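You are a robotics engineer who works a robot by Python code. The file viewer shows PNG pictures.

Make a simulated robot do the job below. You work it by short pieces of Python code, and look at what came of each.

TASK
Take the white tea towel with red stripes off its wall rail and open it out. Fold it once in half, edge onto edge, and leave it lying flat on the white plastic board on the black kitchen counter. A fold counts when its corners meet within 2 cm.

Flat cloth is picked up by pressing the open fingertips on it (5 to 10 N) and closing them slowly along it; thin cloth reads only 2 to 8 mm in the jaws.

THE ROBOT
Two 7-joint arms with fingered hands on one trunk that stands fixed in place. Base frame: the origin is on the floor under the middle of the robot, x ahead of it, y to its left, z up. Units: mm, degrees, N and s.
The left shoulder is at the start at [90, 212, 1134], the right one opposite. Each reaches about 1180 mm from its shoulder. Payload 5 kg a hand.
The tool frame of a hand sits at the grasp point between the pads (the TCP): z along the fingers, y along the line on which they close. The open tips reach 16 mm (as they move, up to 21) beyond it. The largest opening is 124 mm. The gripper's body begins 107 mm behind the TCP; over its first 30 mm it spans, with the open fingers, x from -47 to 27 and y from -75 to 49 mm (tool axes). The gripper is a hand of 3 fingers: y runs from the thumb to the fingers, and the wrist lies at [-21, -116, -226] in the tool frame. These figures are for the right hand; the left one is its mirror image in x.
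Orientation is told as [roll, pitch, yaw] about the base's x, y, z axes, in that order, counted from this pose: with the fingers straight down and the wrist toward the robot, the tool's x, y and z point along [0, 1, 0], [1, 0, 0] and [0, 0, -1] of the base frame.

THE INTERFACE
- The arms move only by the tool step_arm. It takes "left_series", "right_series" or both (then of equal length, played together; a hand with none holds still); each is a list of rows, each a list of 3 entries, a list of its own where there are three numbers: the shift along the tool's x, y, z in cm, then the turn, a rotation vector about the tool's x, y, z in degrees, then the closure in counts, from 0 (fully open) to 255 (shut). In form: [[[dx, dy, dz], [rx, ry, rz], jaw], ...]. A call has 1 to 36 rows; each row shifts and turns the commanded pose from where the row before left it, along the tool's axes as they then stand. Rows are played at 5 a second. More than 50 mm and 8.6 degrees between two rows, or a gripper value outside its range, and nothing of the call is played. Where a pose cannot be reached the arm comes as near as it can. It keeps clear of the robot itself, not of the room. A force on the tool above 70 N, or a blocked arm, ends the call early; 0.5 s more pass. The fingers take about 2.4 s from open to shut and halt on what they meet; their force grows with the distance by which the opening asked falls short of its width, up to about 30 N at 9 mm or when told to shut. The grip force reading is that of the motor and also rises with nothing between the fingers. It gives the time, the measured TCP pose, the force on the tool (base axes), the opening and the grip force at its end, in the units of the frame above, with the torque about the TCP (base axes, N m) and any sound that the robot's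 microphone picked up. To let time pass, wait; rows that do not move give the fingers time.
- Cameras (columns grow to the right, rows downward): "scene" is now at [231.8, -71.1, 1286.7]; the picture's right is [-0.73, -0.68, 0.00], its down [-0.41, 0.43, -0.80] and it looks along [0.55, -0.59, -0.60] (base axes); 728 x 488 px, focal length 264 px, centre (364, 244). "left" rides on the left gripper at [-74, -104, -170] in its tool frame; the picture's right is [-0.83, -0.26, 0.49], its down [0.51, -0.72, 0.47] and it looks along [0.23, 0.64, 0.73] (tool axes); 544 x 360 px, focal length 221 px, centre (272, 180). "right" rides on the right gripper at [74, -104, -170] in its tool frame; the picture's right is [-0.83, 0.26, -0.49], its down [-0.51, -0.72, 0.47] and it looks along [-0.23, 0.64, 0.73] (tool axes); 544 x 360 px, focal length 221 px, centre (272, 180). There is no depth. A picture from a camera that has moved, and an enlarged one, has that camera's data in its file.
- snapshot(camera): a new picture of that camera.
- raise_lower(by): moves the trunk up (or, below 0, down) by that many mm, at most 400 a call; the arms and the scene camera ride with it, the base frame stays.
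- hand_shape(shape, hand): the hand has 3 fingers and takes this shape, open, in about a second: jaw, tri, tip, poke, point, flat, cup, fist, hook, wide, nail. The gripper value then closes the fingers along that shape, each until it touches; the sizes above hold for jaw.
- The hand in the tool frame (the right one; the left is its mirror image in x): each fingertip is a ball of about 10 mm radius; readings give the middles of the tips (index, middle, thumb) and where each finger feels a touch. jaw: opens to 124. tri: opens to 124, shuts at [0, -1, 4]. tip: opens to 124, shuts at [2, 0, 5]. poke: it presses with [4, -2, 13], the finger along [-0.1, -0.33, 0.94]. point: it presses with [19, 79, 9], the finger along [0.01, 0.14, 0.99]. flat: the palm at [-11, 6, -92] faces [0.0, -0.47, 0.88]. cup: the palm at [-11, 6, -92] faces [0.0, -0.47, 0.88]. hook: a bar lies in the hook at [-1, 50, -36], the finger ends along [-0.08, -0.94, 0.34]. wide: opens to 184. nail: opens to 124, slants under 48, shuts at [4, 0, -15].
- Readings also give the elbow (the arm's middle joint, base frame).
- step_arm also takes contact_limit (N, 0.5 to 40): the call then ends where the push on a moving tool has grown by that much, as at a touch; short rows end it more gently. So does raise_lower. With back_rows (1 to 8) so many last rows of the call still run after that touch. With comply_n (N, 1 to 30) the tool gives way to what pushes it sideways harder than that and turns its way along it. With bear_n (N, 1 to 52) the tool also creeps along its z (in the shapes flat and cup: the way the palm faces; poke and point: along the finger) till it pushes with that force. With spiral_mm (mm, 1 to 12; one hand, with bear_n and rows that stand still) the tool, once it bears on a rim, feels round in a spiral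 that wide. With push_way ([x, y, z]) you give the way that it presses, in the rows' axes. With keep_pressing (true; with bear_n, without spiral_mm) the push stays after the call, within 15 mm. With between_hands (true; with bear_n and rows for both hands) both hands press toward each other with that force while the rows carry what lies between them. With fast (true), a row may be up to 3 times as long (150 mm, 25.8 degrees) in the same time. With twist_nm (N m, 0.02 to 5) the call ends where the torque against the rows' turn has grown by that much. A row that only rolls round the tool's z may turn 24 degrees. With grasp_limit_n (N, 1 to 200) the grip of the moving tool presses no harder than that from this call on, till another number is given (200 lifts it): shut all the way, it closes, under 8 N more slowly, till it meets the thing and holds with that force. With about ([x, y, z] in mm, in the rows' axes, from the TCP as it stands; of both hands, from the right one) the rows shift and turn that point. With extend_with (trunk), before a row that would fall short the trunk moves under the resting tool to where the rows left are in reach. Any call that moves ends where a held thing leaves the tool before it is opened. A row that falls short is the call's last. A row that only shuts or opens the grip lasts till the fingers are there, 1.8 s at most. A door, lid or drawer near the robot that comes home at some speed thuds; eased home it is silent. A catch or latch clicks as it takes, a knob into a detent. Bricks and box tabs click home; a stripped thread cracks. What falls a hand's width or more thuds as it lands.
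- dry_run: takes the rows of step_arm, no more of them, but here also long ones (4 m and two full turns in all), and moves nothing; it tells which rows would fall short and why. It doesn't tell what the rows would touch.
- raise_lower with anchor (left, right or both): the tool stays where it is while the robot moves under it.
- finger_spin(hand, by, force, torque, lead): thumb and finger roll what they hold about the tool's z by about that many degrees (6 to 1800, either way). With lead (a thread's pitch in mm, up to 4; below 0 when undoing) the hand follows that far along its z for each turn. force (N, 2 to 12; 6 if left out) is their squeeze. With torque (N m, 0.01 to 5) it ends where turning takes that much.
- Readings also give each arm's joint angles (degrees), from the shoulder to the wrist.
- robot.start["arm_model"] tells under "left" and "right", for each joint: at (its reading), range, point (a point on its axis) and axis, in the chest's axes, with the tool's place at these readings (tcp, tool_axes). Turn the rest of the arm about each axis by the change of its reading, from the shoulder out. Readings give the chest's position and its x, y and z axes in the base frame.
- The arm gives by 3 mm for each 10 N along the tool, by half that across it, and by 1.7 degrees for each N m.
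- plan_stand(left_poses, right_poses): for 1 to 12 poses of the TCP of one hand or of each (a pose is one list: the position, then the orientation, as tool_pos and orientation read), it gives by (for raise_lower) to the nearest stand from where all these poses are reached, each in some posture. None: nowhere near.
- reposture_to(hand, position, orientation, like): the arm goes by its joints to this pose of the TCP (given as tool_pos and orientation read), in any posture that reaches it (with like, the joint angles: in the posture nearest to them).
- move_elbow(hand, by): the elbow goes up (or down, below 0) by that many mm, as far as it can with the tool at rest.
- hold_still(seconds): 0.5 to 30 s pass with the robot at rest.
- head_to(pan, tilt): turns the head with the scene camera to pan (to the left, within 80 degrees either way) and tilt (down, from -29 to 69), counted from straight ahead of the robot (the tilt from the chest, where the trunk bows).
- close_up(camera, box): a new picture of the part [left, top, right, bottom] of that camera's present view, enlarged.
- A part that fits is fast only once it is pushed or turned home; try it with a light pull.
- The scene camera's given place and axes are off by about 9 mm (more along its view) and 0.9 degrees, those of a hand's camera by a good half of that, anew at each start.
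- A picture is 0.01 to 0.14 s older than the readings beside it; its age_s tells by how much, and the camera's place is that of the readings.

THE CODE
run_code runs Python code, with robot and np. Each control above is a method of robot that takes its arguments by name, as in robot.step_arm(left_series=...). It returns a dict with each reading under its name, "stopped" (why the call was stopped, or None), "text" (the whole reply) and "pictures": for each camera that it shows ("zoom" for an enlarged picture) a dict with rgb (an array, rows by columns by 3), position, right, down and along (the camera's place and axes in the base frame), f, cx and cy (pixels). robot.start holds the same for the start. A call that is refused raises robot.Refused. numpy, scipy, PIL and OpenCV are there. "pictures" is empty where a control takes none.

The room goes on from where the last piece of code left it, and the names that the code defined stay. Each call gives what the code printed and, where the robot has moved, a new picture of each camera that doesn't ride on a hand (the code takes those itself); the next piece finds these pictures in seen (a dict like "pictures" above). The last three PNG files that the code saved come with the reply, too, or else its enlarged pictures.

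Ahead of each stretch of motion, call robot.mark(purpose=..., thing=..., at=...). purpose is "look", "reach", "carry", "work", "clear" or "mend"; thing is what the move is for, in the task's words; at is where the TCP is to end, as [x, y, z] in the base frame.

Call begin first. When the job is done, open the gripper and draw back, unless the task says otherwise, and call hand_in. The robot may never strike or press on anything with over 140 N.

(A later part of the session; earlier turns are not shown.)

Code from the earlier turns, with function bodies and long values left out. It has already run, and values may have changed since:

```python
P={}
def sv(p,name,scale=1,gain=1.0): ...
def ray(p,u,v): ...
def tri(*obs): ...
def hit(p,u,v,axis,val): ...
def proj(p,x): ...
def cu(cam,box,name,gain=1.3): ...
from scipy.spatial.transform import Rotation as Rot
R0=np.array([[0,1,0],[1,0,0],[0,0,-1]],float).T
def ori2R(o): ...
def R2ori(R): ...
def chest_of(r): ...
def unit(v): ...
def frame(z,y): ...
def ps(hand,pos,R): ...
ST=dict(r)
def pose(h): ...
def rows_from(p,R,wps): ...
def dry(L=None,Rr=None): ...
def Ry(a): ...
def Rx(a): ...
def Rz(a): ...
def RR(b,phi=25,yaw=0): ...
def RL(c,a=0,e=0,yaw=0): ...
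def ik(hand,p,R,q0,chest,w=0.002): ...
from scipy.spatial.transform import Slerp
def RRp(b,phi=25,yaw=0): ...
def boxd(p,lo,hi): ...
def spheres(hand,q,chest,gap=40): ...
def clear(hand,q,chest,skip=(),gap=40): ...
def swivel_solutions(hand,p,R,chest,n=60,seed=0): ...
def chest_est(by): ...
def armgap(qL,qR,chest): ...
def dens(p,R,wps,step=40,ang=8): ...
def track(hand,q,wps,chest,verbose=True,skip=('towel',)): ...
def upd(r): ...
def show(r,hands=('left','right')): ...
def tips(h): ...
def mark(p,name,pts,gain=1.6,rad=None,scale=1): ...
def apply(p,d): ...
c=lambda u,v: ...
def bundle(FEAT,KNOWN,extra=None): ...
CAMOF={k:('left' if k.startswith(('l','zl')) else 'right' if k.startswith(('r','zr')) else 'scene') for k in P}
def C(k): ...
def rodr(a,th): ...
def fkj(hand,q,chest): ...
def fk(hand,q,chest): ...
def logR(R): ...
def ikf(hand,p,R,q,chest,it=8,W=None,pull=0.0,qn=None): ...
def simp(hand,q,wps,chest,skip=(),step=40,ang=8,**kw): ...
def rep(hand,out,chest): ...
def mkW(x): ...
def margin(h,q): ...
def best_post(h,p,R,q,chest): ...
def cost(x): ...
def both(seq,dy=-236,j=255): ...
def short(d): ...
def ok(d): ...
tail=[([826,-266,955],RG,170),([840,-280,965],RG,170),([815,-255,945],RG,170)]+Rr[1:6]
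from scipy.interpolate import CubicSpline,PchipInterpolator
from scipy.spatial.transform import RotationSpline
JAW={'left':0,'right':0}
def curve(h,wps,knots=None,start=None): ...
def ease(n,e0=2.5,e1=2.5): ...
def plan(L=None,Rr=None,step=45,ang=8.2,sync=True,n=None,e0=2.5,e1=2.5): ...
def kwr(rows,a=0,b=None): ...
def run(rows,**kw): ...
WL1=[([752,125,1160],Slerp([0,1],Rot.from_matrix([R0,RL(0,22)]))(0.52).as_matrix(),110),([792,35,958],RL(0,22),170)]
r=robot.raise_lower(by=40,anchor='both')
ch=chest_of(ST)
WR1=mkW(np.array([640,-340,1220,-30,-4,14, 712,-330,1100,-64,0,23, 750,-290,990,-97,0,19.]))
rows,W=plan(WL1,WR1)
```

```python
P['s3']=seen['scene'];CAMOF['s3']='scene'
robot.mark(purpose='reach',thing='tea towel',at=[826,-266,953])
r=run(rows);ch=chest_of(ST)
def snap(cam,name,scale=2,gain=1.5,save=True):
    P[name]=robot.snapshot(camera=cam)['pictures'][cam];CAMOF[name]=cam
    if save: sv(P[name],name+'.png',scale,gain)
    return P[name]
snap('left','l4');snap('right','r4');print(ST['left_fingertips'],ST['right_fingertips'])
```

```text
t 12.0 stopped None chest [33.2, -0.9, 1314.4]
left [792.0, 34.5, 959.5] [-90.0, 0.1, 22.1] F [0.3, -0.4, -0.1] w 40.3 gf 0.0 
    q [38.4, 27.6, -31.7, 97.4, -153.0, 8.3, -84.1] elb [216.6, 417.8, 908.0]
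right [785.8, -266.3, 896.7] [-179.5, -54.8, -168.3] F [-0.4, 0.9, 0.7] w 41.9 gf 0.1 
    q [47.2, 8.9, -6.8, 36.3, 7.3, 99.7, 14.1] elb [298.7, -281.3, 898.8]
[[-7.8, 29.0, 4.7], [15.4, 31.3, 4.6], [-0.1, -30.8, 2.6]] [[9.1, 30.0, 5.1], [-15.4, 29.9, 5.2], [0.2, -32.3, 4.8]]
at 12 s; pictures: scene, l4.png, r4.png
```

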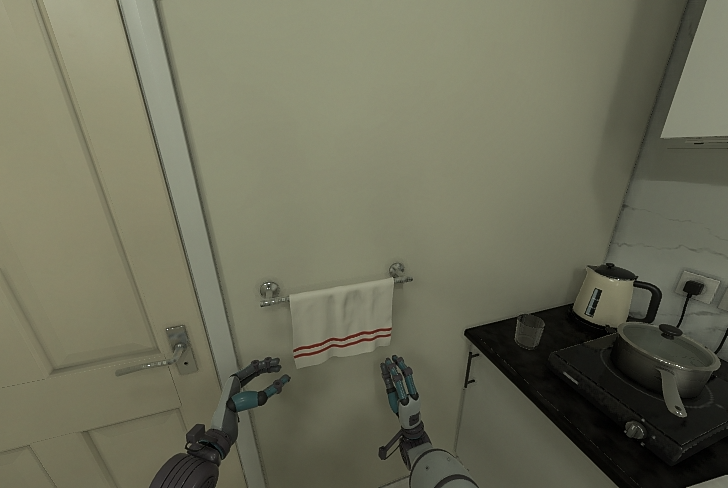

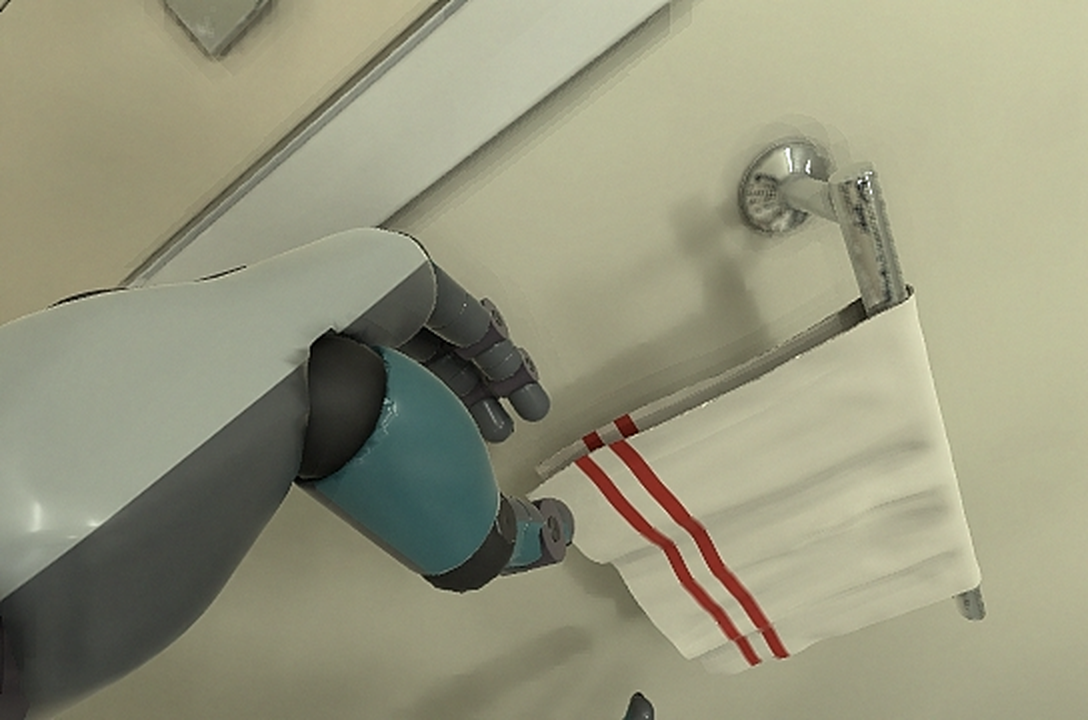

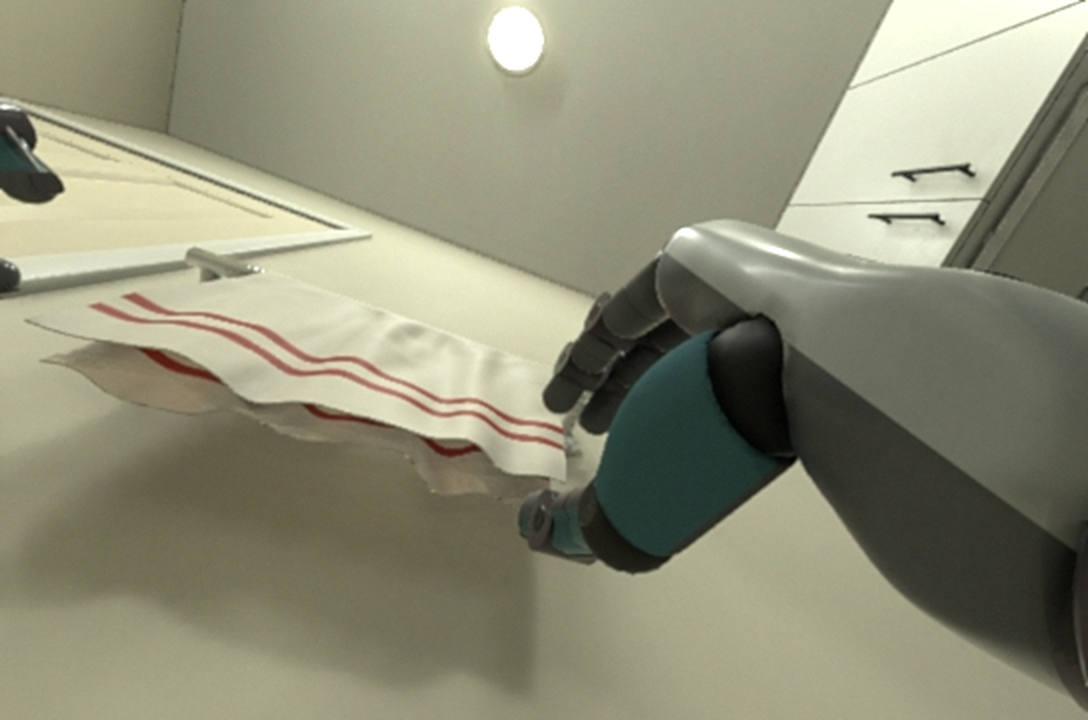

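```python
P['s4']=seen['scene'];CAMOF['s4']='scene'
def cz(cam,box,name,scale=2,gain=1.5,pts=None,rad=None):
    z=robot.close_up(camera=cam, box=box)['pictures']['zoom'];P[name]=z;CAMOF[name]=cam
    if pts is not None: mark(C(name),name+'.png',pts,gain,rad,scale)
    else: sv(z,name+'.png',scale,gain)
    return z
cz('left',[235,180,345,280],'zl4',pts=tips('left'),rad=10)
cz('right',[190,180,310,280],'zr4',pts=tips('right'),rad=10)
cz('right',[0,120,150,220],'zr4b')
```

```text
at 12 s; pictures: zl4.png, zr4.png, zr4b.png
```

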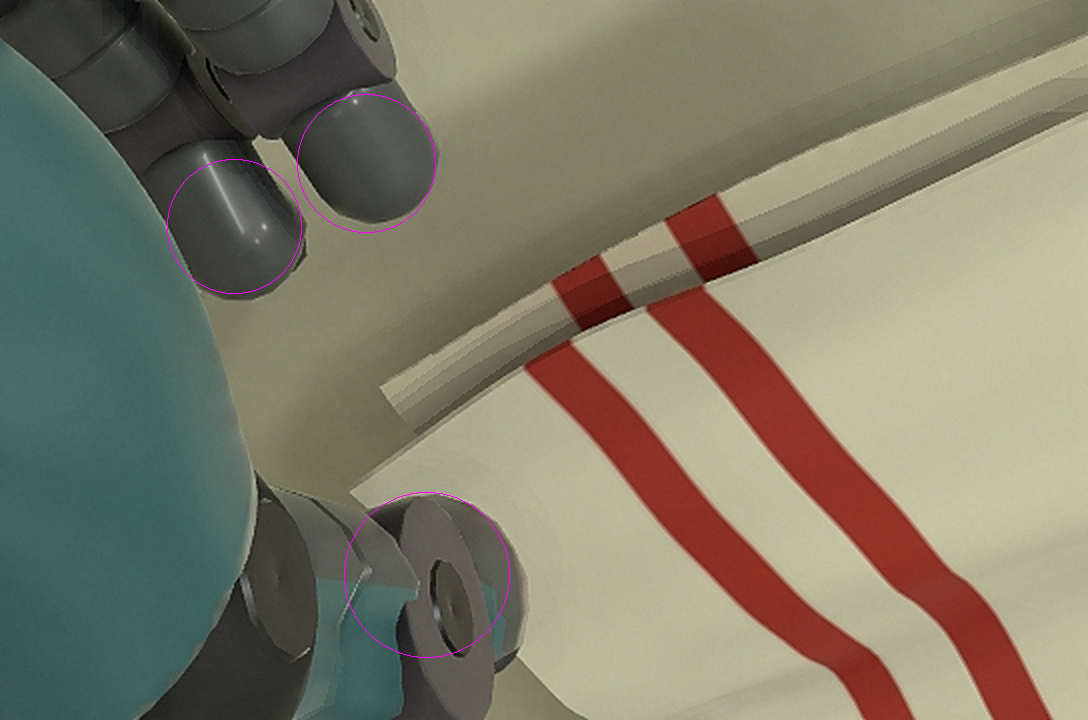

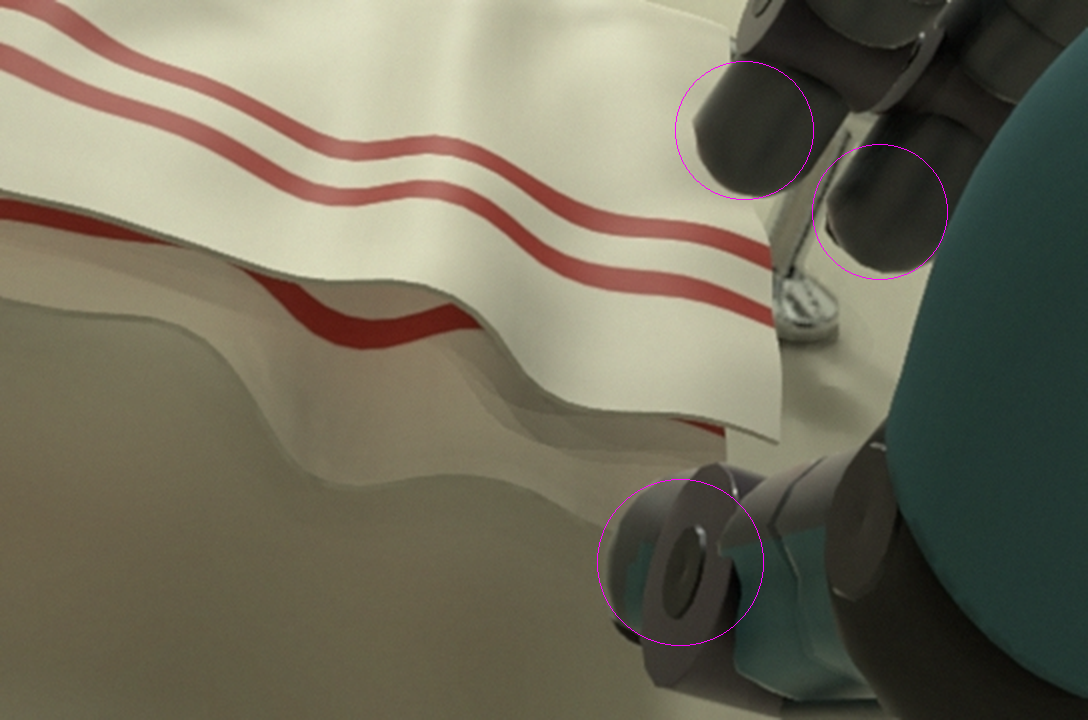

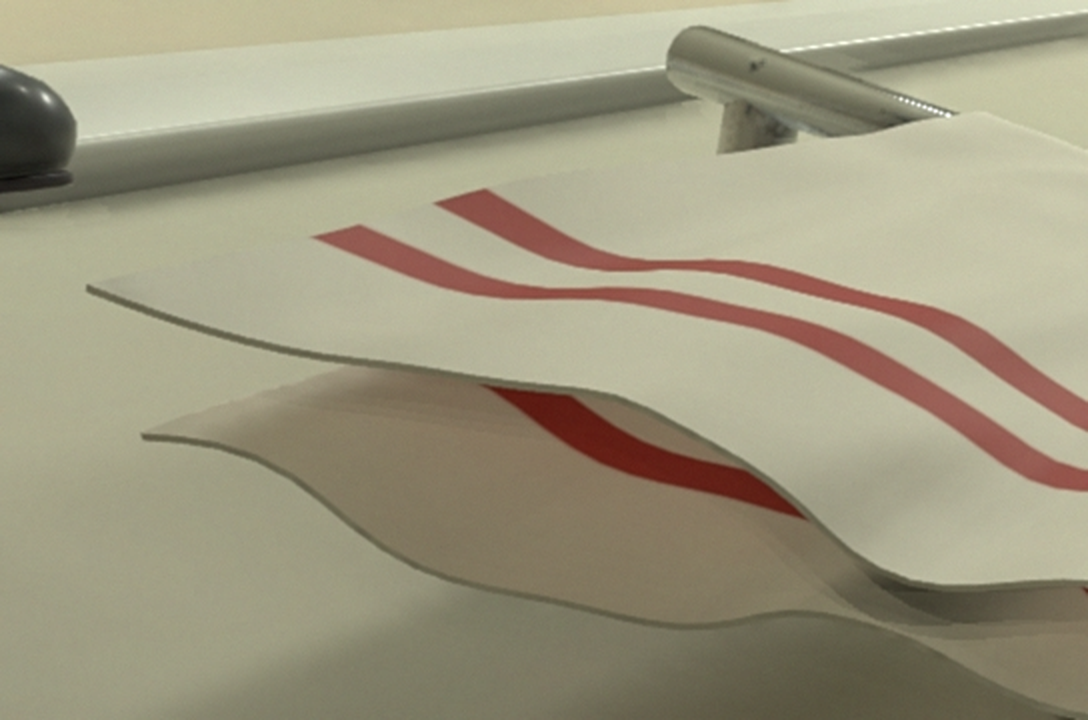

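```python
def T(*obs): return tri(*[(C(k),u,v) for k,u,v in obs])
print('front L',T(('zl4',349/2,492/2),('zr4b',87/2,289/2),('z5',216,454),('z0',270,456)), T(('zl4',349/2,492/2),('zr4b',87/2,289/2)))
print('back L',T(('zl4',379/2,388/2),('zr4b',141/2,437/2),('zl1',199,255)),T(('zl4',379/2,388/2),('zr4b',141/2,437/2)))
print('front L stripe low',T(('zl4',524/2,367/2),('zr4b',312/2,237/2)),'top',T(('zl4',703/2,285/2),('zr4b',488/2,189/2)))
print('back L stripe',T(('zl4',552/2,283/2),('zl1',196,231)),T(('zl4',718/2,194/2),('zl1',196,206)))
print('front R',T(('zr4',779/2,441/2),('z5',583,363),('z0',569,319)))
print('front edge R',[hit(C('zr4'),u/2,v/2,2,931) for u,v in[(779,441),(700,418),(600,408),(540,388),(480,322),(420,283),(330,280),(200,248),(0,192)]])
for zb in(931,936): print('back edge R',[hit(C('zr4'),u/2,v/2,2,zb) for u,v in[(610,530),(540,493),(460,475),(350,486),(290,455),(220,350),(150,317),(0,297)]])
print('front edge L',[hit(C('zr4b'),u/2,v/2,2,930) for u,v in[(87,289),(200,327),(330,359),(500,384),(620,398),(760,470),(900,578)]])
print('back edge L',[hit(C('zr4b'),u/2,v/2,2,932) for u,v in[(141,437),(240,455),(330,512),(420,568),(560,603),(700,626),(820,612)]])
cz('left',[320,280,420,350],'zl4b')
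```

```text
front L (array([821. , -11.3, 928. ]), [0.8, 1.2, 0.6, 0.7]) (array([821.2, -12.7, 927.3]), [0.5, 0.5])
back L (array([842.6, -14.1, 932.9]), [0.7, 1.7, 1.8]) (array([843.9, -14.8, 933.1]), [0.5, 0.5])
front L stripe low (array([823.2,  -8.5, 964.3]), [0.3, 0.3]) top (array([820.9,  -8.9, 996.4]), [0.2, 0.2])
back L stripe (array([840.5, -10.7, 971.1]), [0.7, 0.7]) (array([ 840.4,  -10.8, 1003.2]), [0.6, 0.6])
front R (array([ 822.8, -286.9,  933. ]), [0.7, 0.9, 1.5])
front edge R [array([ 821.6, -286.9,  931. ]), array([ 821.8, -273.4,  931. ]), array([ 825.2, -257.7,  931. ]), array([ 824.9, -247.6,  931. ]), array([ 817., -235.,  931.]), array([ 813.7, -224.3,  931. ]), array([ 817.7, -211.3,  931. ]), array([ 819. , -191.6,  931. ]), array([ 819.8, -162. ,  931. ])]
back edge R [array([ 846. , -267.1,  931. ]), array([ 843. , -254.1,  931. ]), array([ 844. , -240.9,  931. ]), array([ 851.5, -225.2,  931. ]), array([ 849.1, -214.6,  931. ]), array([ 834.6, -199.2,  931. ]), array([ 832.6, -187.8,  931. ]), array([ 836.7, -166.1,  931. ])]
back edge R [array([ 849.4, -268.4,  936. ]), array([ 846.4, -255.1,  936. ]), array([ 847.4, -241.6,  936. ]), array([ 855.1, -225.5,  936. ]), array([ 852.6, -214.7,  936. ]), array([ 837.8, -199. ,  936. ]), array([ 835.8, -187.3,  936. ]), array([ 839.9, -165.1,  936. ])]
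front edge L [array([822.5, -10.8, 930. ]), array([823. , -24.1, 930. ]), array([821.9, -39.6, 930. ]), array([818.1, -60.1, 930. ]), array([814.7, -74.8, 930. ]), array([819. , -93.5, 930. ]), array([ 828.9, -113.9,  930. ])]
back edge L [array([842.8, -16.4, 932. ]), array([841.2, -28.4, 932. ]), array([845.9, -39.9, 932. ]), array([850.5, -51.8, 932. ]), array([849.7, -70. , 932. ]), array([846.9, -88.4, 932. ]), array([ 839.2, -103.6,  932. ])]
at 12 s; pictures: zl4b.png
```

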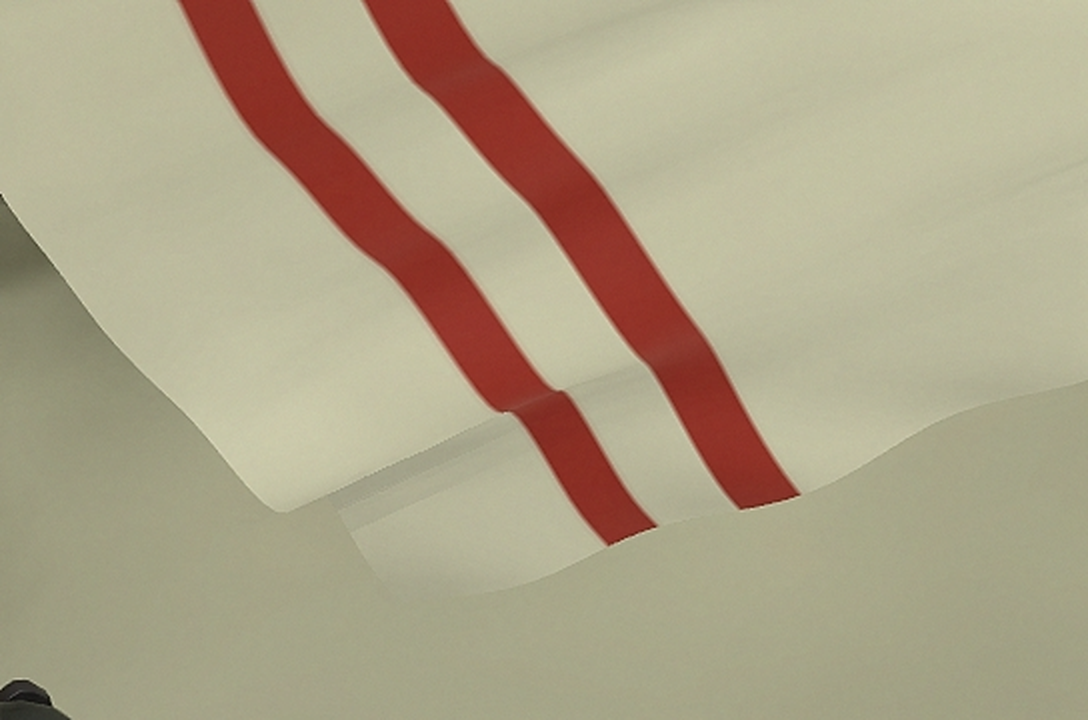

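```python
RG=RR(-131,0,12);th=np.array([0.2,-32.3,4.8])
RG1=RR(-127,0,12)
WR=[(np.array([831,-266,909.])-RG1@th,RG1,170),(np.array([836,-267,929.])-RG@th,RG,170),(np.array([839,-267,946.])-RG@th,RG,170)]
RLg=RL(0,22)
WL=[([803,8,954],RLg,170),([803,-12,953],RLg,170),([803,-30,953],RLg,170)]
rows,W=plan(WL,WR,step=14,e0=1.5,e1=2);print(len(rows['left']),[w[0].round() for w in WR])
d=robot.dry_run(**kwr(rows));print(d['text'])
o=simp('right',np.array(ST['right_joint angles']),WR,ch,skip=('towel',));rep('right',o,ch)
if ok(d):
    robot.mark(purpose='reach',thing='tea towel',at=[float(a) for a in WR[-1][0]])
    r=run(rows)
    cz('left',[215,165,365,285],'zl5',pts=tips('left'),rad=10)
    cz('right',[190,170,330,290],'zr5',pts=tips('right'),rad=10)
```

```text
8 [array([ 808., -271.,  932.]), array([ 812., -272.,  950.]), array([ 815., -272.,  967.])]
every row is in reach
left fingertips at the last pose, as now bent (base frame): [[833.0, -23.0, 961.0], [834.0, -23.0, 937.0], [775.0, -44.0, 953.0]]
right fingertips at the last pose, as now bent (base frame): [[798.0, -268.0, 993.0], [803.0, -291.0, 993.0], [839.0, -268.0, 946.0]]
   r [ 808. -271.  932.] [50.  9. -6. 37.  8. 98. 14.] err 0 elb [ 316. -283.  913.] (59, 'wall', 14)
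   r [ 812. -272.  950.] [ 53.   8.  -6.  34.   8. 102.  15.] err 0 elb [ 337. -279.  927.] (54, 'wall', 14)
   r [ 815. -272.  967.] [51.  9. -6. 38.  8. 99. 15.] err 0 elb [ 328. -282.  921.] (51, 'wall', 14)
t 14.1 stopped None chest [33.0, 0.5, 1314.3]
left [803.4, -29.4, 953.8] [-90.2, -0.2, 22.0] F [0.1, 1.0, 0.1] w 40.2 gf 0.1 
    q [37.5, 16.9, -28.0, 94.4, -144.2, 11.5, -102.5] elb [221.0, 336.5, 874.4]
right [816.1, -274.4, 964.8] [179.8, -49.0, -168.1] F [0.1, -0.2, 0.3] w 41.9 gf 0.1 
    q [51.8, 8.8, -5.8, 37.5, 8.2, 99.6, 14.7] elb [330.4, -282.1, 922.9]
at 15 s; pictures: scene, zl5.png, zr5.png
```

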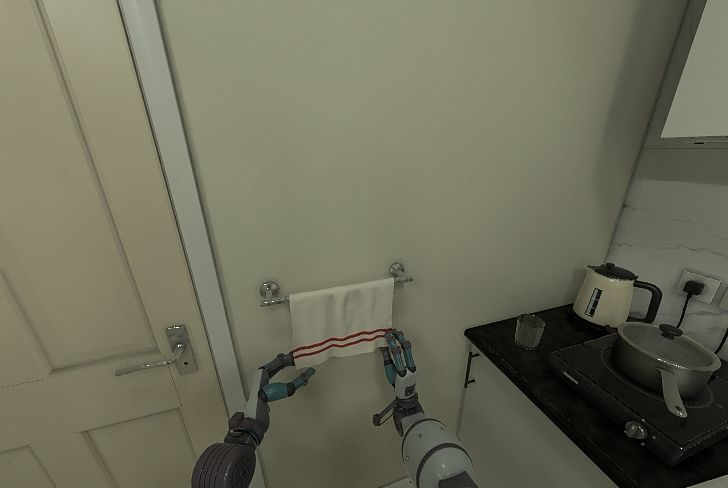

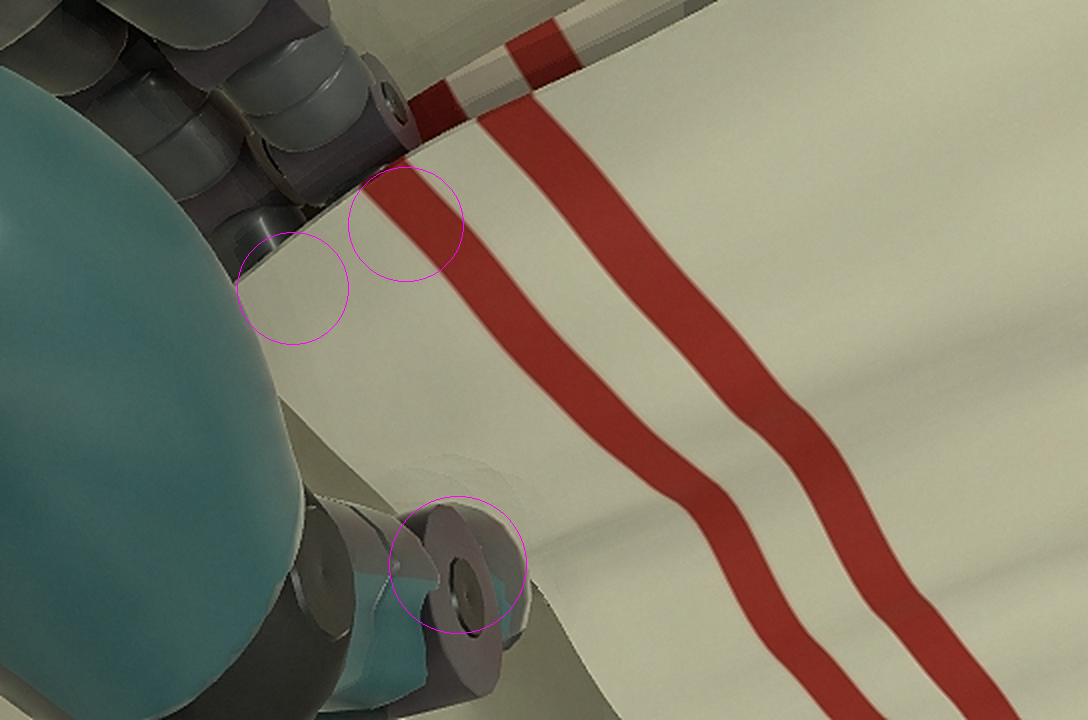

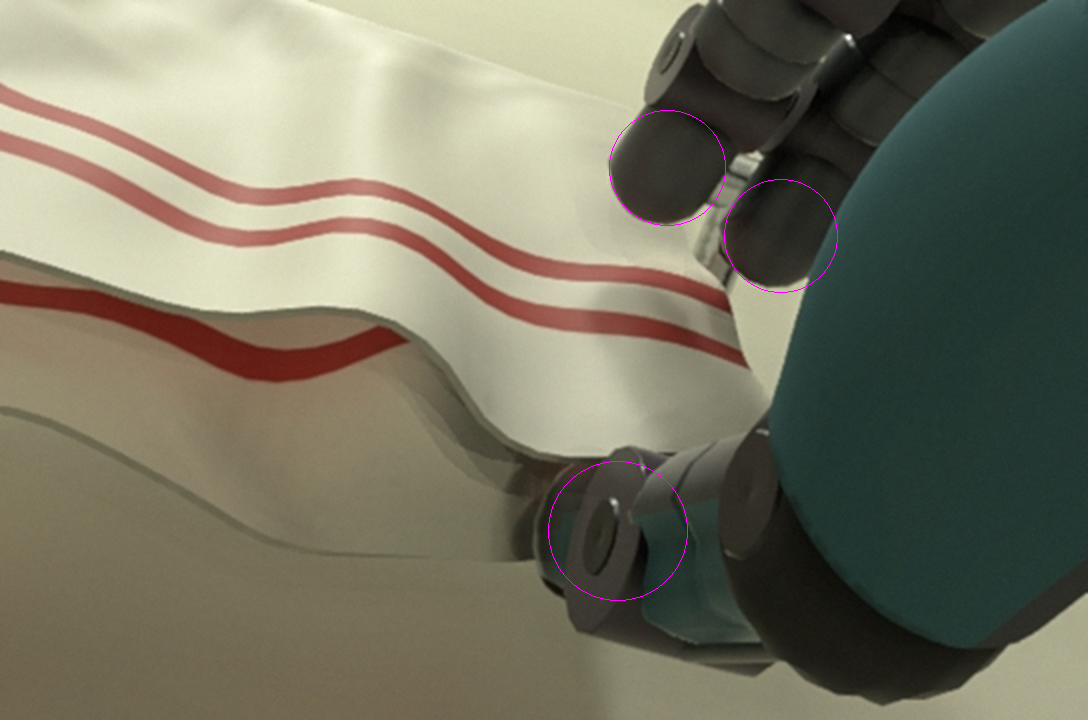

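```python
WR=[([811,-266,955],RG,250)];WL=[([806,-30,953],RLg,250)]
rows,W=plan(WL,WR,n=5,e0=0,e1=0)
for h in rows: rows[h].append([[0,0,0],[0,0,0],255])
r=run(rows);print(ST['left_fingertips'],ST['right_fingertips']);print([l for l in r['text'].split('\n') if 'touch' in l or 'feel' in l])
cz('left',[215,165,365,285],'zl6')
cz('right',[190,170,330,290],'zr6')
cz('scene',[270,310,420,400],'z9',scale=1)
```

```text
t 17.6 stopped None chest [32.6, 0.3, 1314.3]
left [805.1, -30.1, 952.8] [-89.9, 0.1, 21.8] F [-4.0, -2.1, -0.2] w 0.0 gf 29.9 
    q [37.8, 16.8, -27.9, 93.9, -144.2, 11.9, -102.4] elb [220.2, 331.7, 877.3]
right [809.6, -264.1, 957.6] [179.8, -48.9, -167.6] F [-5.2, 0.4, 4.7] w 0.0 gf 30.4 
    q [51.7, 8.2, -6.2, 36.6, 8.0, 100.6, 14.5] elb [330.4, -276.4, 919.0]
[[-9.2, 2.1, 5.2], [17.4, 0.2, 4.0], [1.8, -11.2, 4.1]] [[8.0, 5.2, 6.2], [-13.8, 2.8, 4.0], [0.2, -9.3, 4.5]]
[]
at 20 s; pictures: scene, zl6.png, zr6.png, z9.png
```

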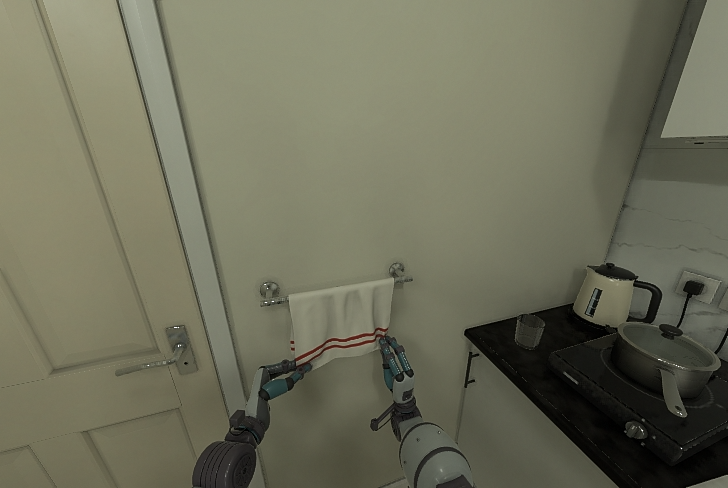

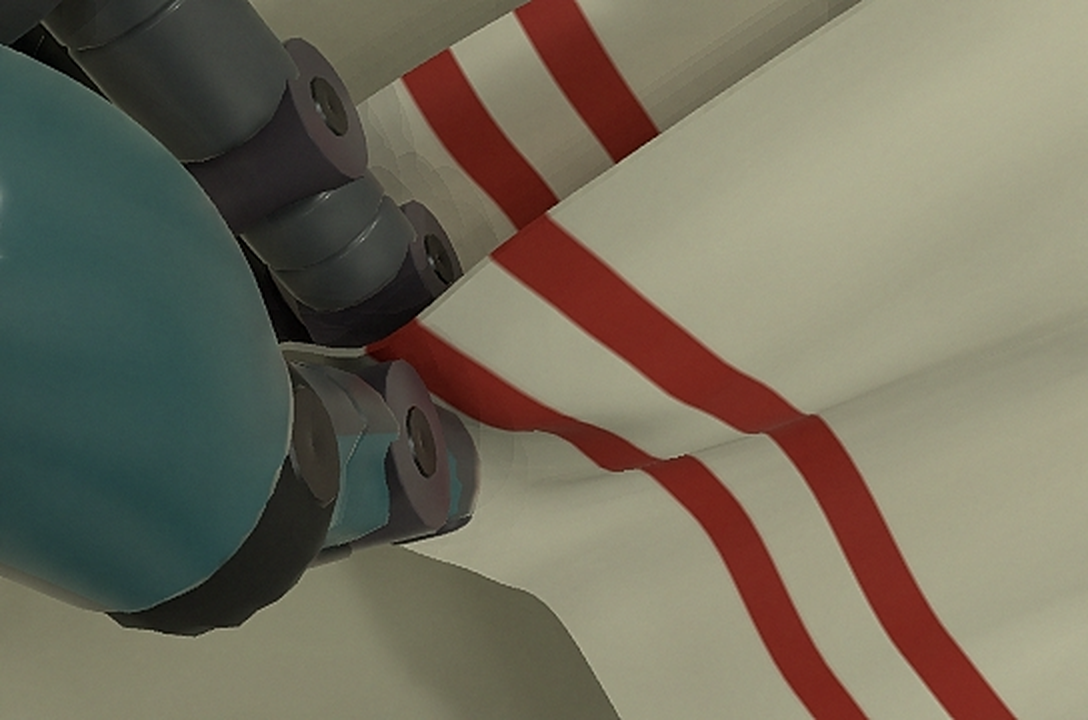

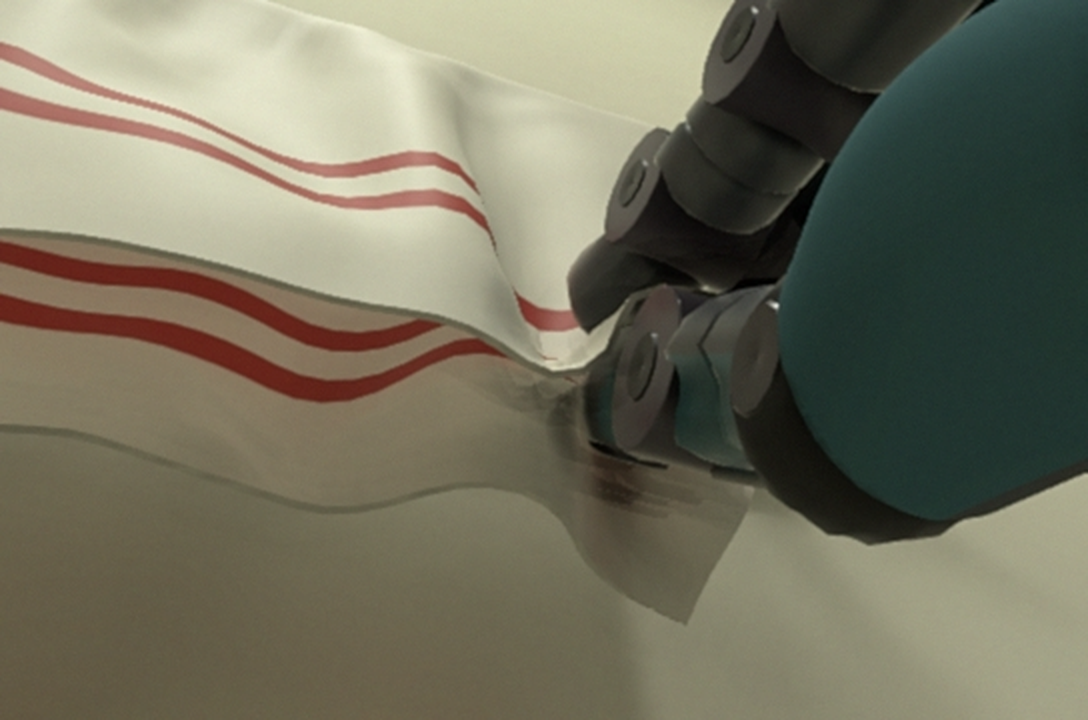

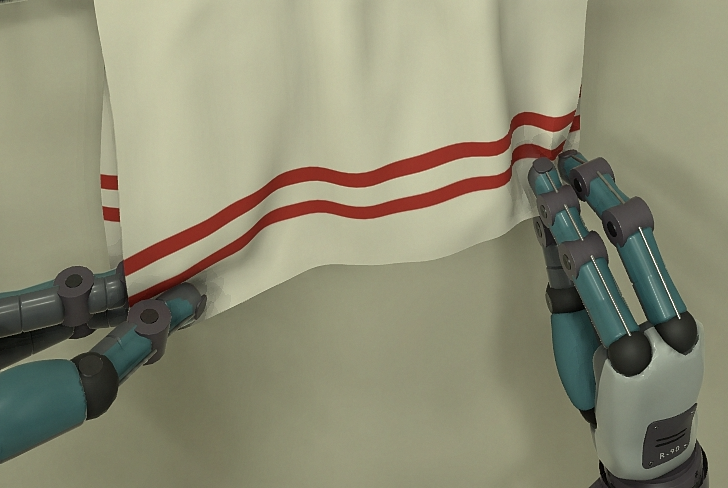

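```python
def spheres(hand,q,chest,gap=40):
    t,R,pts=fk(hand,q,chest);S=[]
    for s in np.linspace(0.3,1,5):S.append((*(pts[1]+s*(pts[3]-pts[1])),68))
    for s in np.linspace(0.2,1,5):S.append((*(pts[3]+s*(pts[5]-pts[3])),56 if s<1 else 66))
    m=1 if hand=='right' else -1
    g=gap/2+10
    for x,y,z,rad in [(-21,-116,-226,66),(-10,-70,-165,42),(-10,-13,-120,45),(74,-104,-170,28),(0,-g,3,11),(8,g,4,11),(-16,g,4,11),(0,-(g+60)/2-5,-55,18),(-4,(g+40)/2+5,-55,22)]:
        S.append((*(t+R@np.array([m*x,y,z])),rad))
    return np.array(S)
ch=chest_of(ST);qL=np.array(ST['left_joint angles']);qR=np.array(ST['right_joint angles'])
seq=[
 (748,-30,985,(18,18),(-118,0,14)),
 (702,-30,1060,(45,10),(-100,0,20)),
 (685,-30,1200,(80,0),(-70,0,22)),
 (682,-30,1400,(110,-8),(-42,0,15)),
 (680,-30,1580,(130,-12),(-32,0,5)),
 (450,-300,1470,(160,-10),(-28,0,-5)),
 (325,-480,1350,(175,-10),(-25,0,-10)),
 (310,-617,1315,(180,-5),(-25,0,-10)),
 (180,-617,1170,(180,0),(-20,0,-10)),
 (60,-617,1050,(180,0),(-15,0,-10)),
 (-50,-617,950,(180,0),(-10,0,-10)),
 (-120,-617,890,(180,0),(-10,0,-10)),
 (80,-617,1020,(190,-5),(10,0,-10)),
 (300,-617,890,(225,-15),(30,0,-10))]
L,Rr=both(seq,-237)
oL=simp('left',qL,L,ch,skip=('towel',));rep('left',oL,ch)
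oR=simp('right',qR,Rr,ch,skip=('towel',));rep('right',oR,ch)
print([armgap(a['q'],b['q'],ch) for a,b in zip([a for a in oL if a['last']],[a for a in oR if a['last']])])
print(short(dry(L,Rr)));print(short(dry(None,Rr)))
```

```text
l [748. -30. 985.] [  34.   15.  -21.  109. -145.   41.  -92.] err 0 elb [195. 326. 864.] (82, 'wall', 18)
   l [ 702.  -30. 1060.] [  43.   17.  -18.  116. -131.   74.  -73.] err 0 elb [260. 338. 894.] (108, 'rail', 18)
   l [ 685.  -30. 1200.] [  60.   12.  -11.  109. -107.  103.  -43.] err 0 elb [381. 301. 970.] (96, 'rail', 18)
   l [ 682.  -30. 1400.] [ 80.   4.  -4.  97. -88. 114.  -4.] err 0 elb [ 481.  243. 1097.] (71, 'frame', 13)
   l [ 680.  -30. 1580.] [ 98.   1.  -1.  83. -80. 113.  23.] err 0 elb [ 526.  218. 1240.] (69, 'frame', 13)
   l [ 450. -300. 1470.] [ 77. -20. -20. 112. -93.  92.  63.] err 0 elb [ 440.   34. 1089.] (93, 'frame', 13)
   l [ 325. -480. 1350.] [  63.  -23.  -49.  112. -106.   67.   70.] err 0 elb [ 359.    0. 1006.] (316, 'rail', 6)
   l [ 310. -617. 1315.] [ 80. -23. -65.  92. -84.  41.  59.] err 0 elb [ 429.   -5. 1106.] (290, 'pothandle', 15)
   l [ 180. -617. 1170.] [ 67. -21. -80.  97. -88.  34.  53.] err 0 elb [ 372.    8. 1015.] (233, 'pothandle', 17)
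   l [  60. -617. 1050.] [ 57. -20. -95.  98. -98.  24.  52.] err 0 elb [309.  15. 954.] (163, 'board', 13)
   l [ -50. -617.  950.] [  47.  -20. -107.   92. -103.   16.   46.] err 0 elb [238.  13. 913.] (69, 'board', 15)
   l [-120. -617.  890.] [  42.  -22. -115.   86.  -96.    9.   35.] err 0 elb [197.   3. 901.] (9, 'board', 15)
   l [  80. -617. 1020.] [ 54. -17. -96.  96. -90.  16.  48.] err 0 elb [295.  35. 934.] (31, 'board', 15)
   l [ 300. -617.  890.] [ 38. -16. -70.  71. -56.  37.  26.] err 0 elb [202.  47. 883.] (10, 'board', 14)
   r [ 748. -267.  985.] [32. 14. -5. 74.  9. 72. 14.] err 0 elb [ 177. -322.  858.] (101, 'wall', 14)
   r [ 702. -267. 1060.] [ 19.  24.  -3. 102.  12.  39.  19.] err 0 elb [  81. -405.  869.] (108, 'rail', 16)
   r [ 685. -267. 1200.] [ 23.  45.   1. 129.  22. -14.  29.] err 0 elb [ 101. -552.  973.] (47, 'board', 4)
   r [ 682. -267. 1400.] [ 75.  59. -18. 128.  51. -69.  36.] err 0 elb [ 278. -617. 1188.] (73, 'board', 4)
   r [ 680. -267. 1580.] [111.  46. -30. 110.  55. -99.  35.] err 0 elb [ 397. -542. 1340.] (150, 'pothandle', 4)
   r [ 450. -537. 1470.] [  56.   68.   37.  125.   73. -107.   22.] err 0 elb [ 165. -664. 1196.] (209, 'pothandle', 4)
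   r [ 325. -717. 1350.] [  31.   55.   76.  118.   70. -115.   -6.] err 0 elb [ 104. -625. 1070.] (140, 'board', 4)
   r [ 310. -854. 1315.] [  29.   57.   80.   99.   65. -110.  -24.] err 0 elb [  91. -632. 1080.] (48, 'cabinet', 9)
   r [ 180. -854. 1170.] [  15.   45.   97.  102.   67. -115.  -37.] err 0 elb [  21. -572.  993.] (56, 'cabinet', 9)
   r [  60. -854. 1050.] [   5.   35.  107.   98.   68. -115.  -51.] err 0 elb [ -57. -513.  950.] (52, 'board', 4)
   r [ -50. -854.  950.] [  -2.   29.  112.   90.   66. -114.  -66.] err 0 elb [-114. -471.  939.] (49, 'rack', 12)
   r [-120. -854.  890.] [  -6.   26.  115.   81.   66. -111.  -76.] err 0 elb [-144. -453.  942.] (12, 'board', 14)
   r [  80. -854. 1020.] [  -6.   38.   93.   99.   59. -115.  -44.] err 0 elb [-107. -532.  988.] (35, 'board', 14)
   r [ 300. -854.  890.] [   6.   48.   52.   84.   46. -105.  -29.] err 0 elb [   1. -586. 1012.] (5, 'hob', 18)
[(199, 14, 15), (201, 14, 15), (200, 14, 15), (199, 15, 15), (201, 15, 15), (176, 16, 13), (160, 16, 13), (149, 15, 6), (73, 12, 2), (13, 12, 3), (-29, 12, 4), (-42, 12, 4), (48, 18, 5), (156, 18, 6)]
every row is in reach
every row is in reach
at 24 s; pictures: scene
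```

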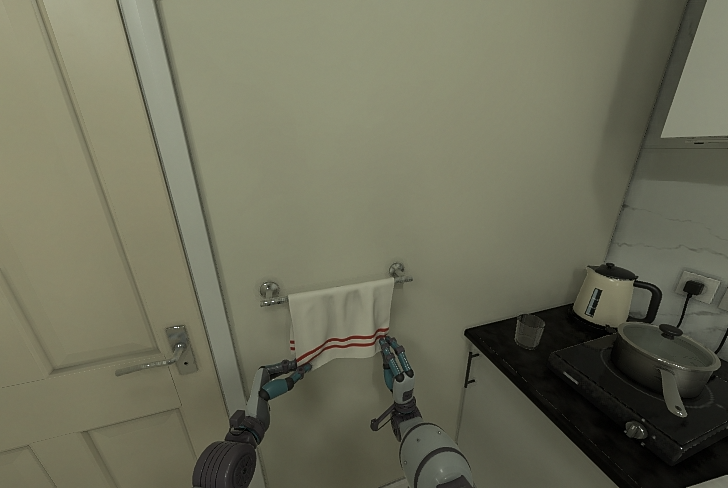

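```python
rows,W=plan(L[:5],Rr[:5],step=40,ang=8);print(len(rows['left']))
d=robot.dry_run(**kwr(rows));print(short(d))
if ok(d):
    robot.mark(purpose='carry',thing='tea towel',at=[680,-267,1580])
    r=run(rows);ch=chest_of(ST)
    snap('left','l7');snap('right','r7')
```

```text
25
every row is in reach
t 33.2 stopped None chest [32.8, 0.3, 1314.1]
left [679.2, -32.8, 1581.1] [103.8, 48.7, -162.0] F [0.3, 0.1, 0.4] w 0.0 gf 29.5 
    q [100.3, 14.1, -17.6, 83.0, -65.5, 98.8, 18.1] elb [516.8, 318.9, 1261.3]
right [680.9, -264.4, 1576.2] [-0.1, -32.0, 5.0] F [0.8, -1.7, 1.9] w 0.0 gf 30.0 
    q [109.9, 45.1, -29.5, 110.6, 53.9, -99.8, 34.8] elb [400.9, -540.4, 1335.9]
at 35 s; pictures: scene, l7.png, r7.png
```

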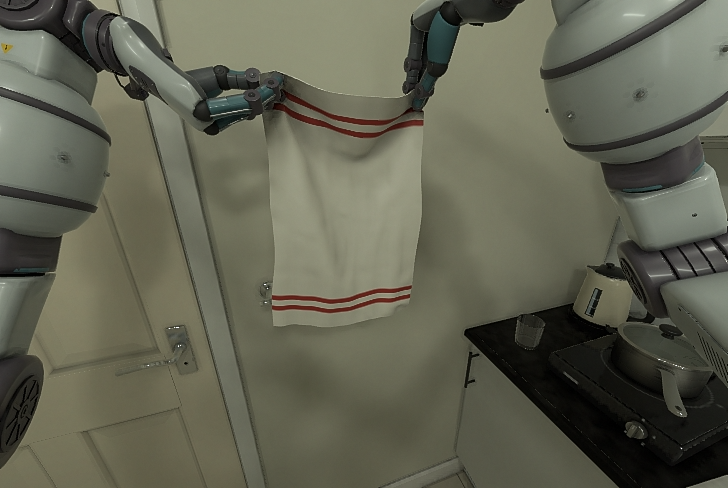

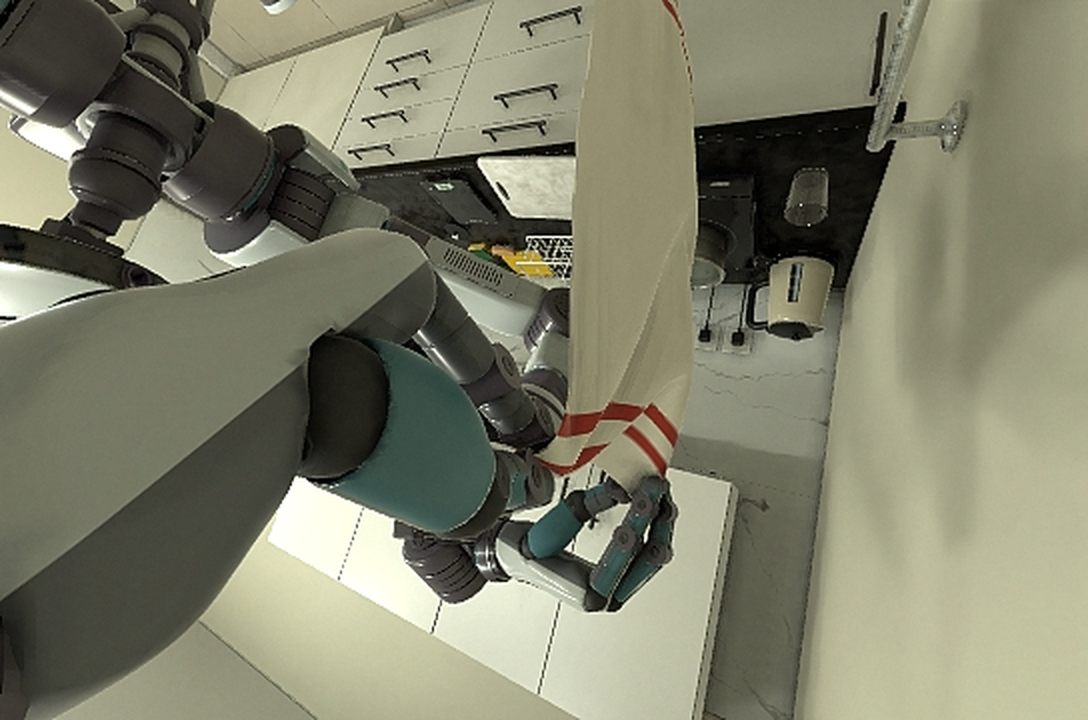

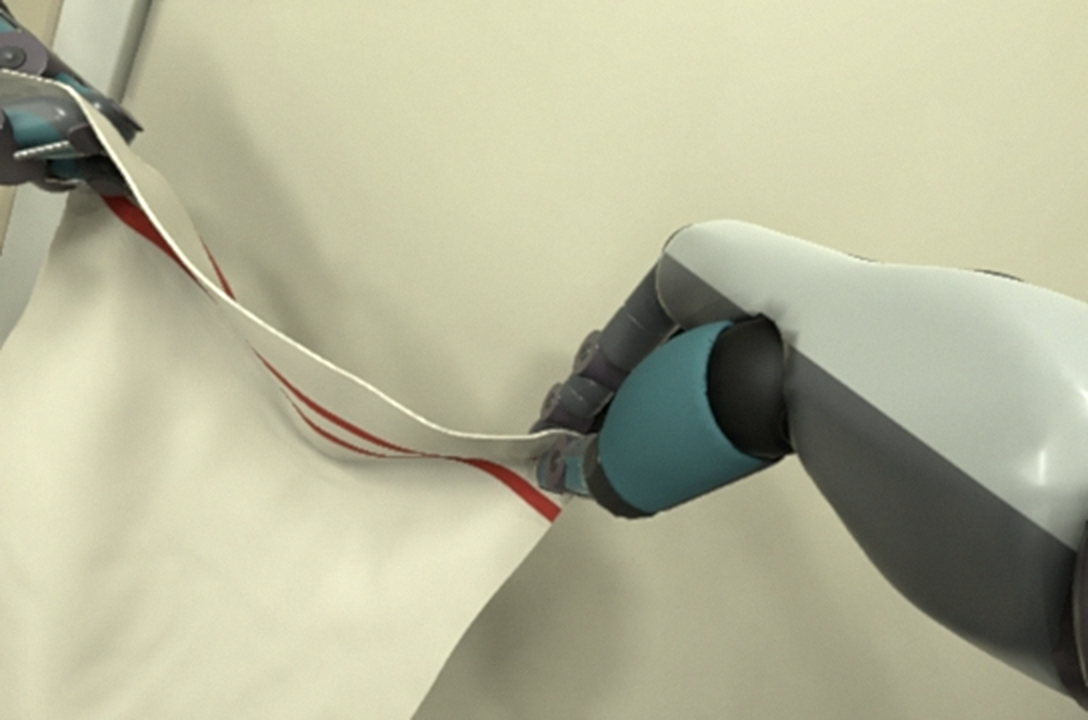

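```python
cz('left',[175,55,305,150],'zl7',gain=1.8)
cz('scene',[230,50,450,340],'z10',scale=1.5)
snap('scene','s7',save=False);print(robot.snapshot(camera='left')['clock'] if 'clock' in robot.snapshot(camera='left') else '')
```

```text
at 41 s; pictures: zl7.png, z10.png
```

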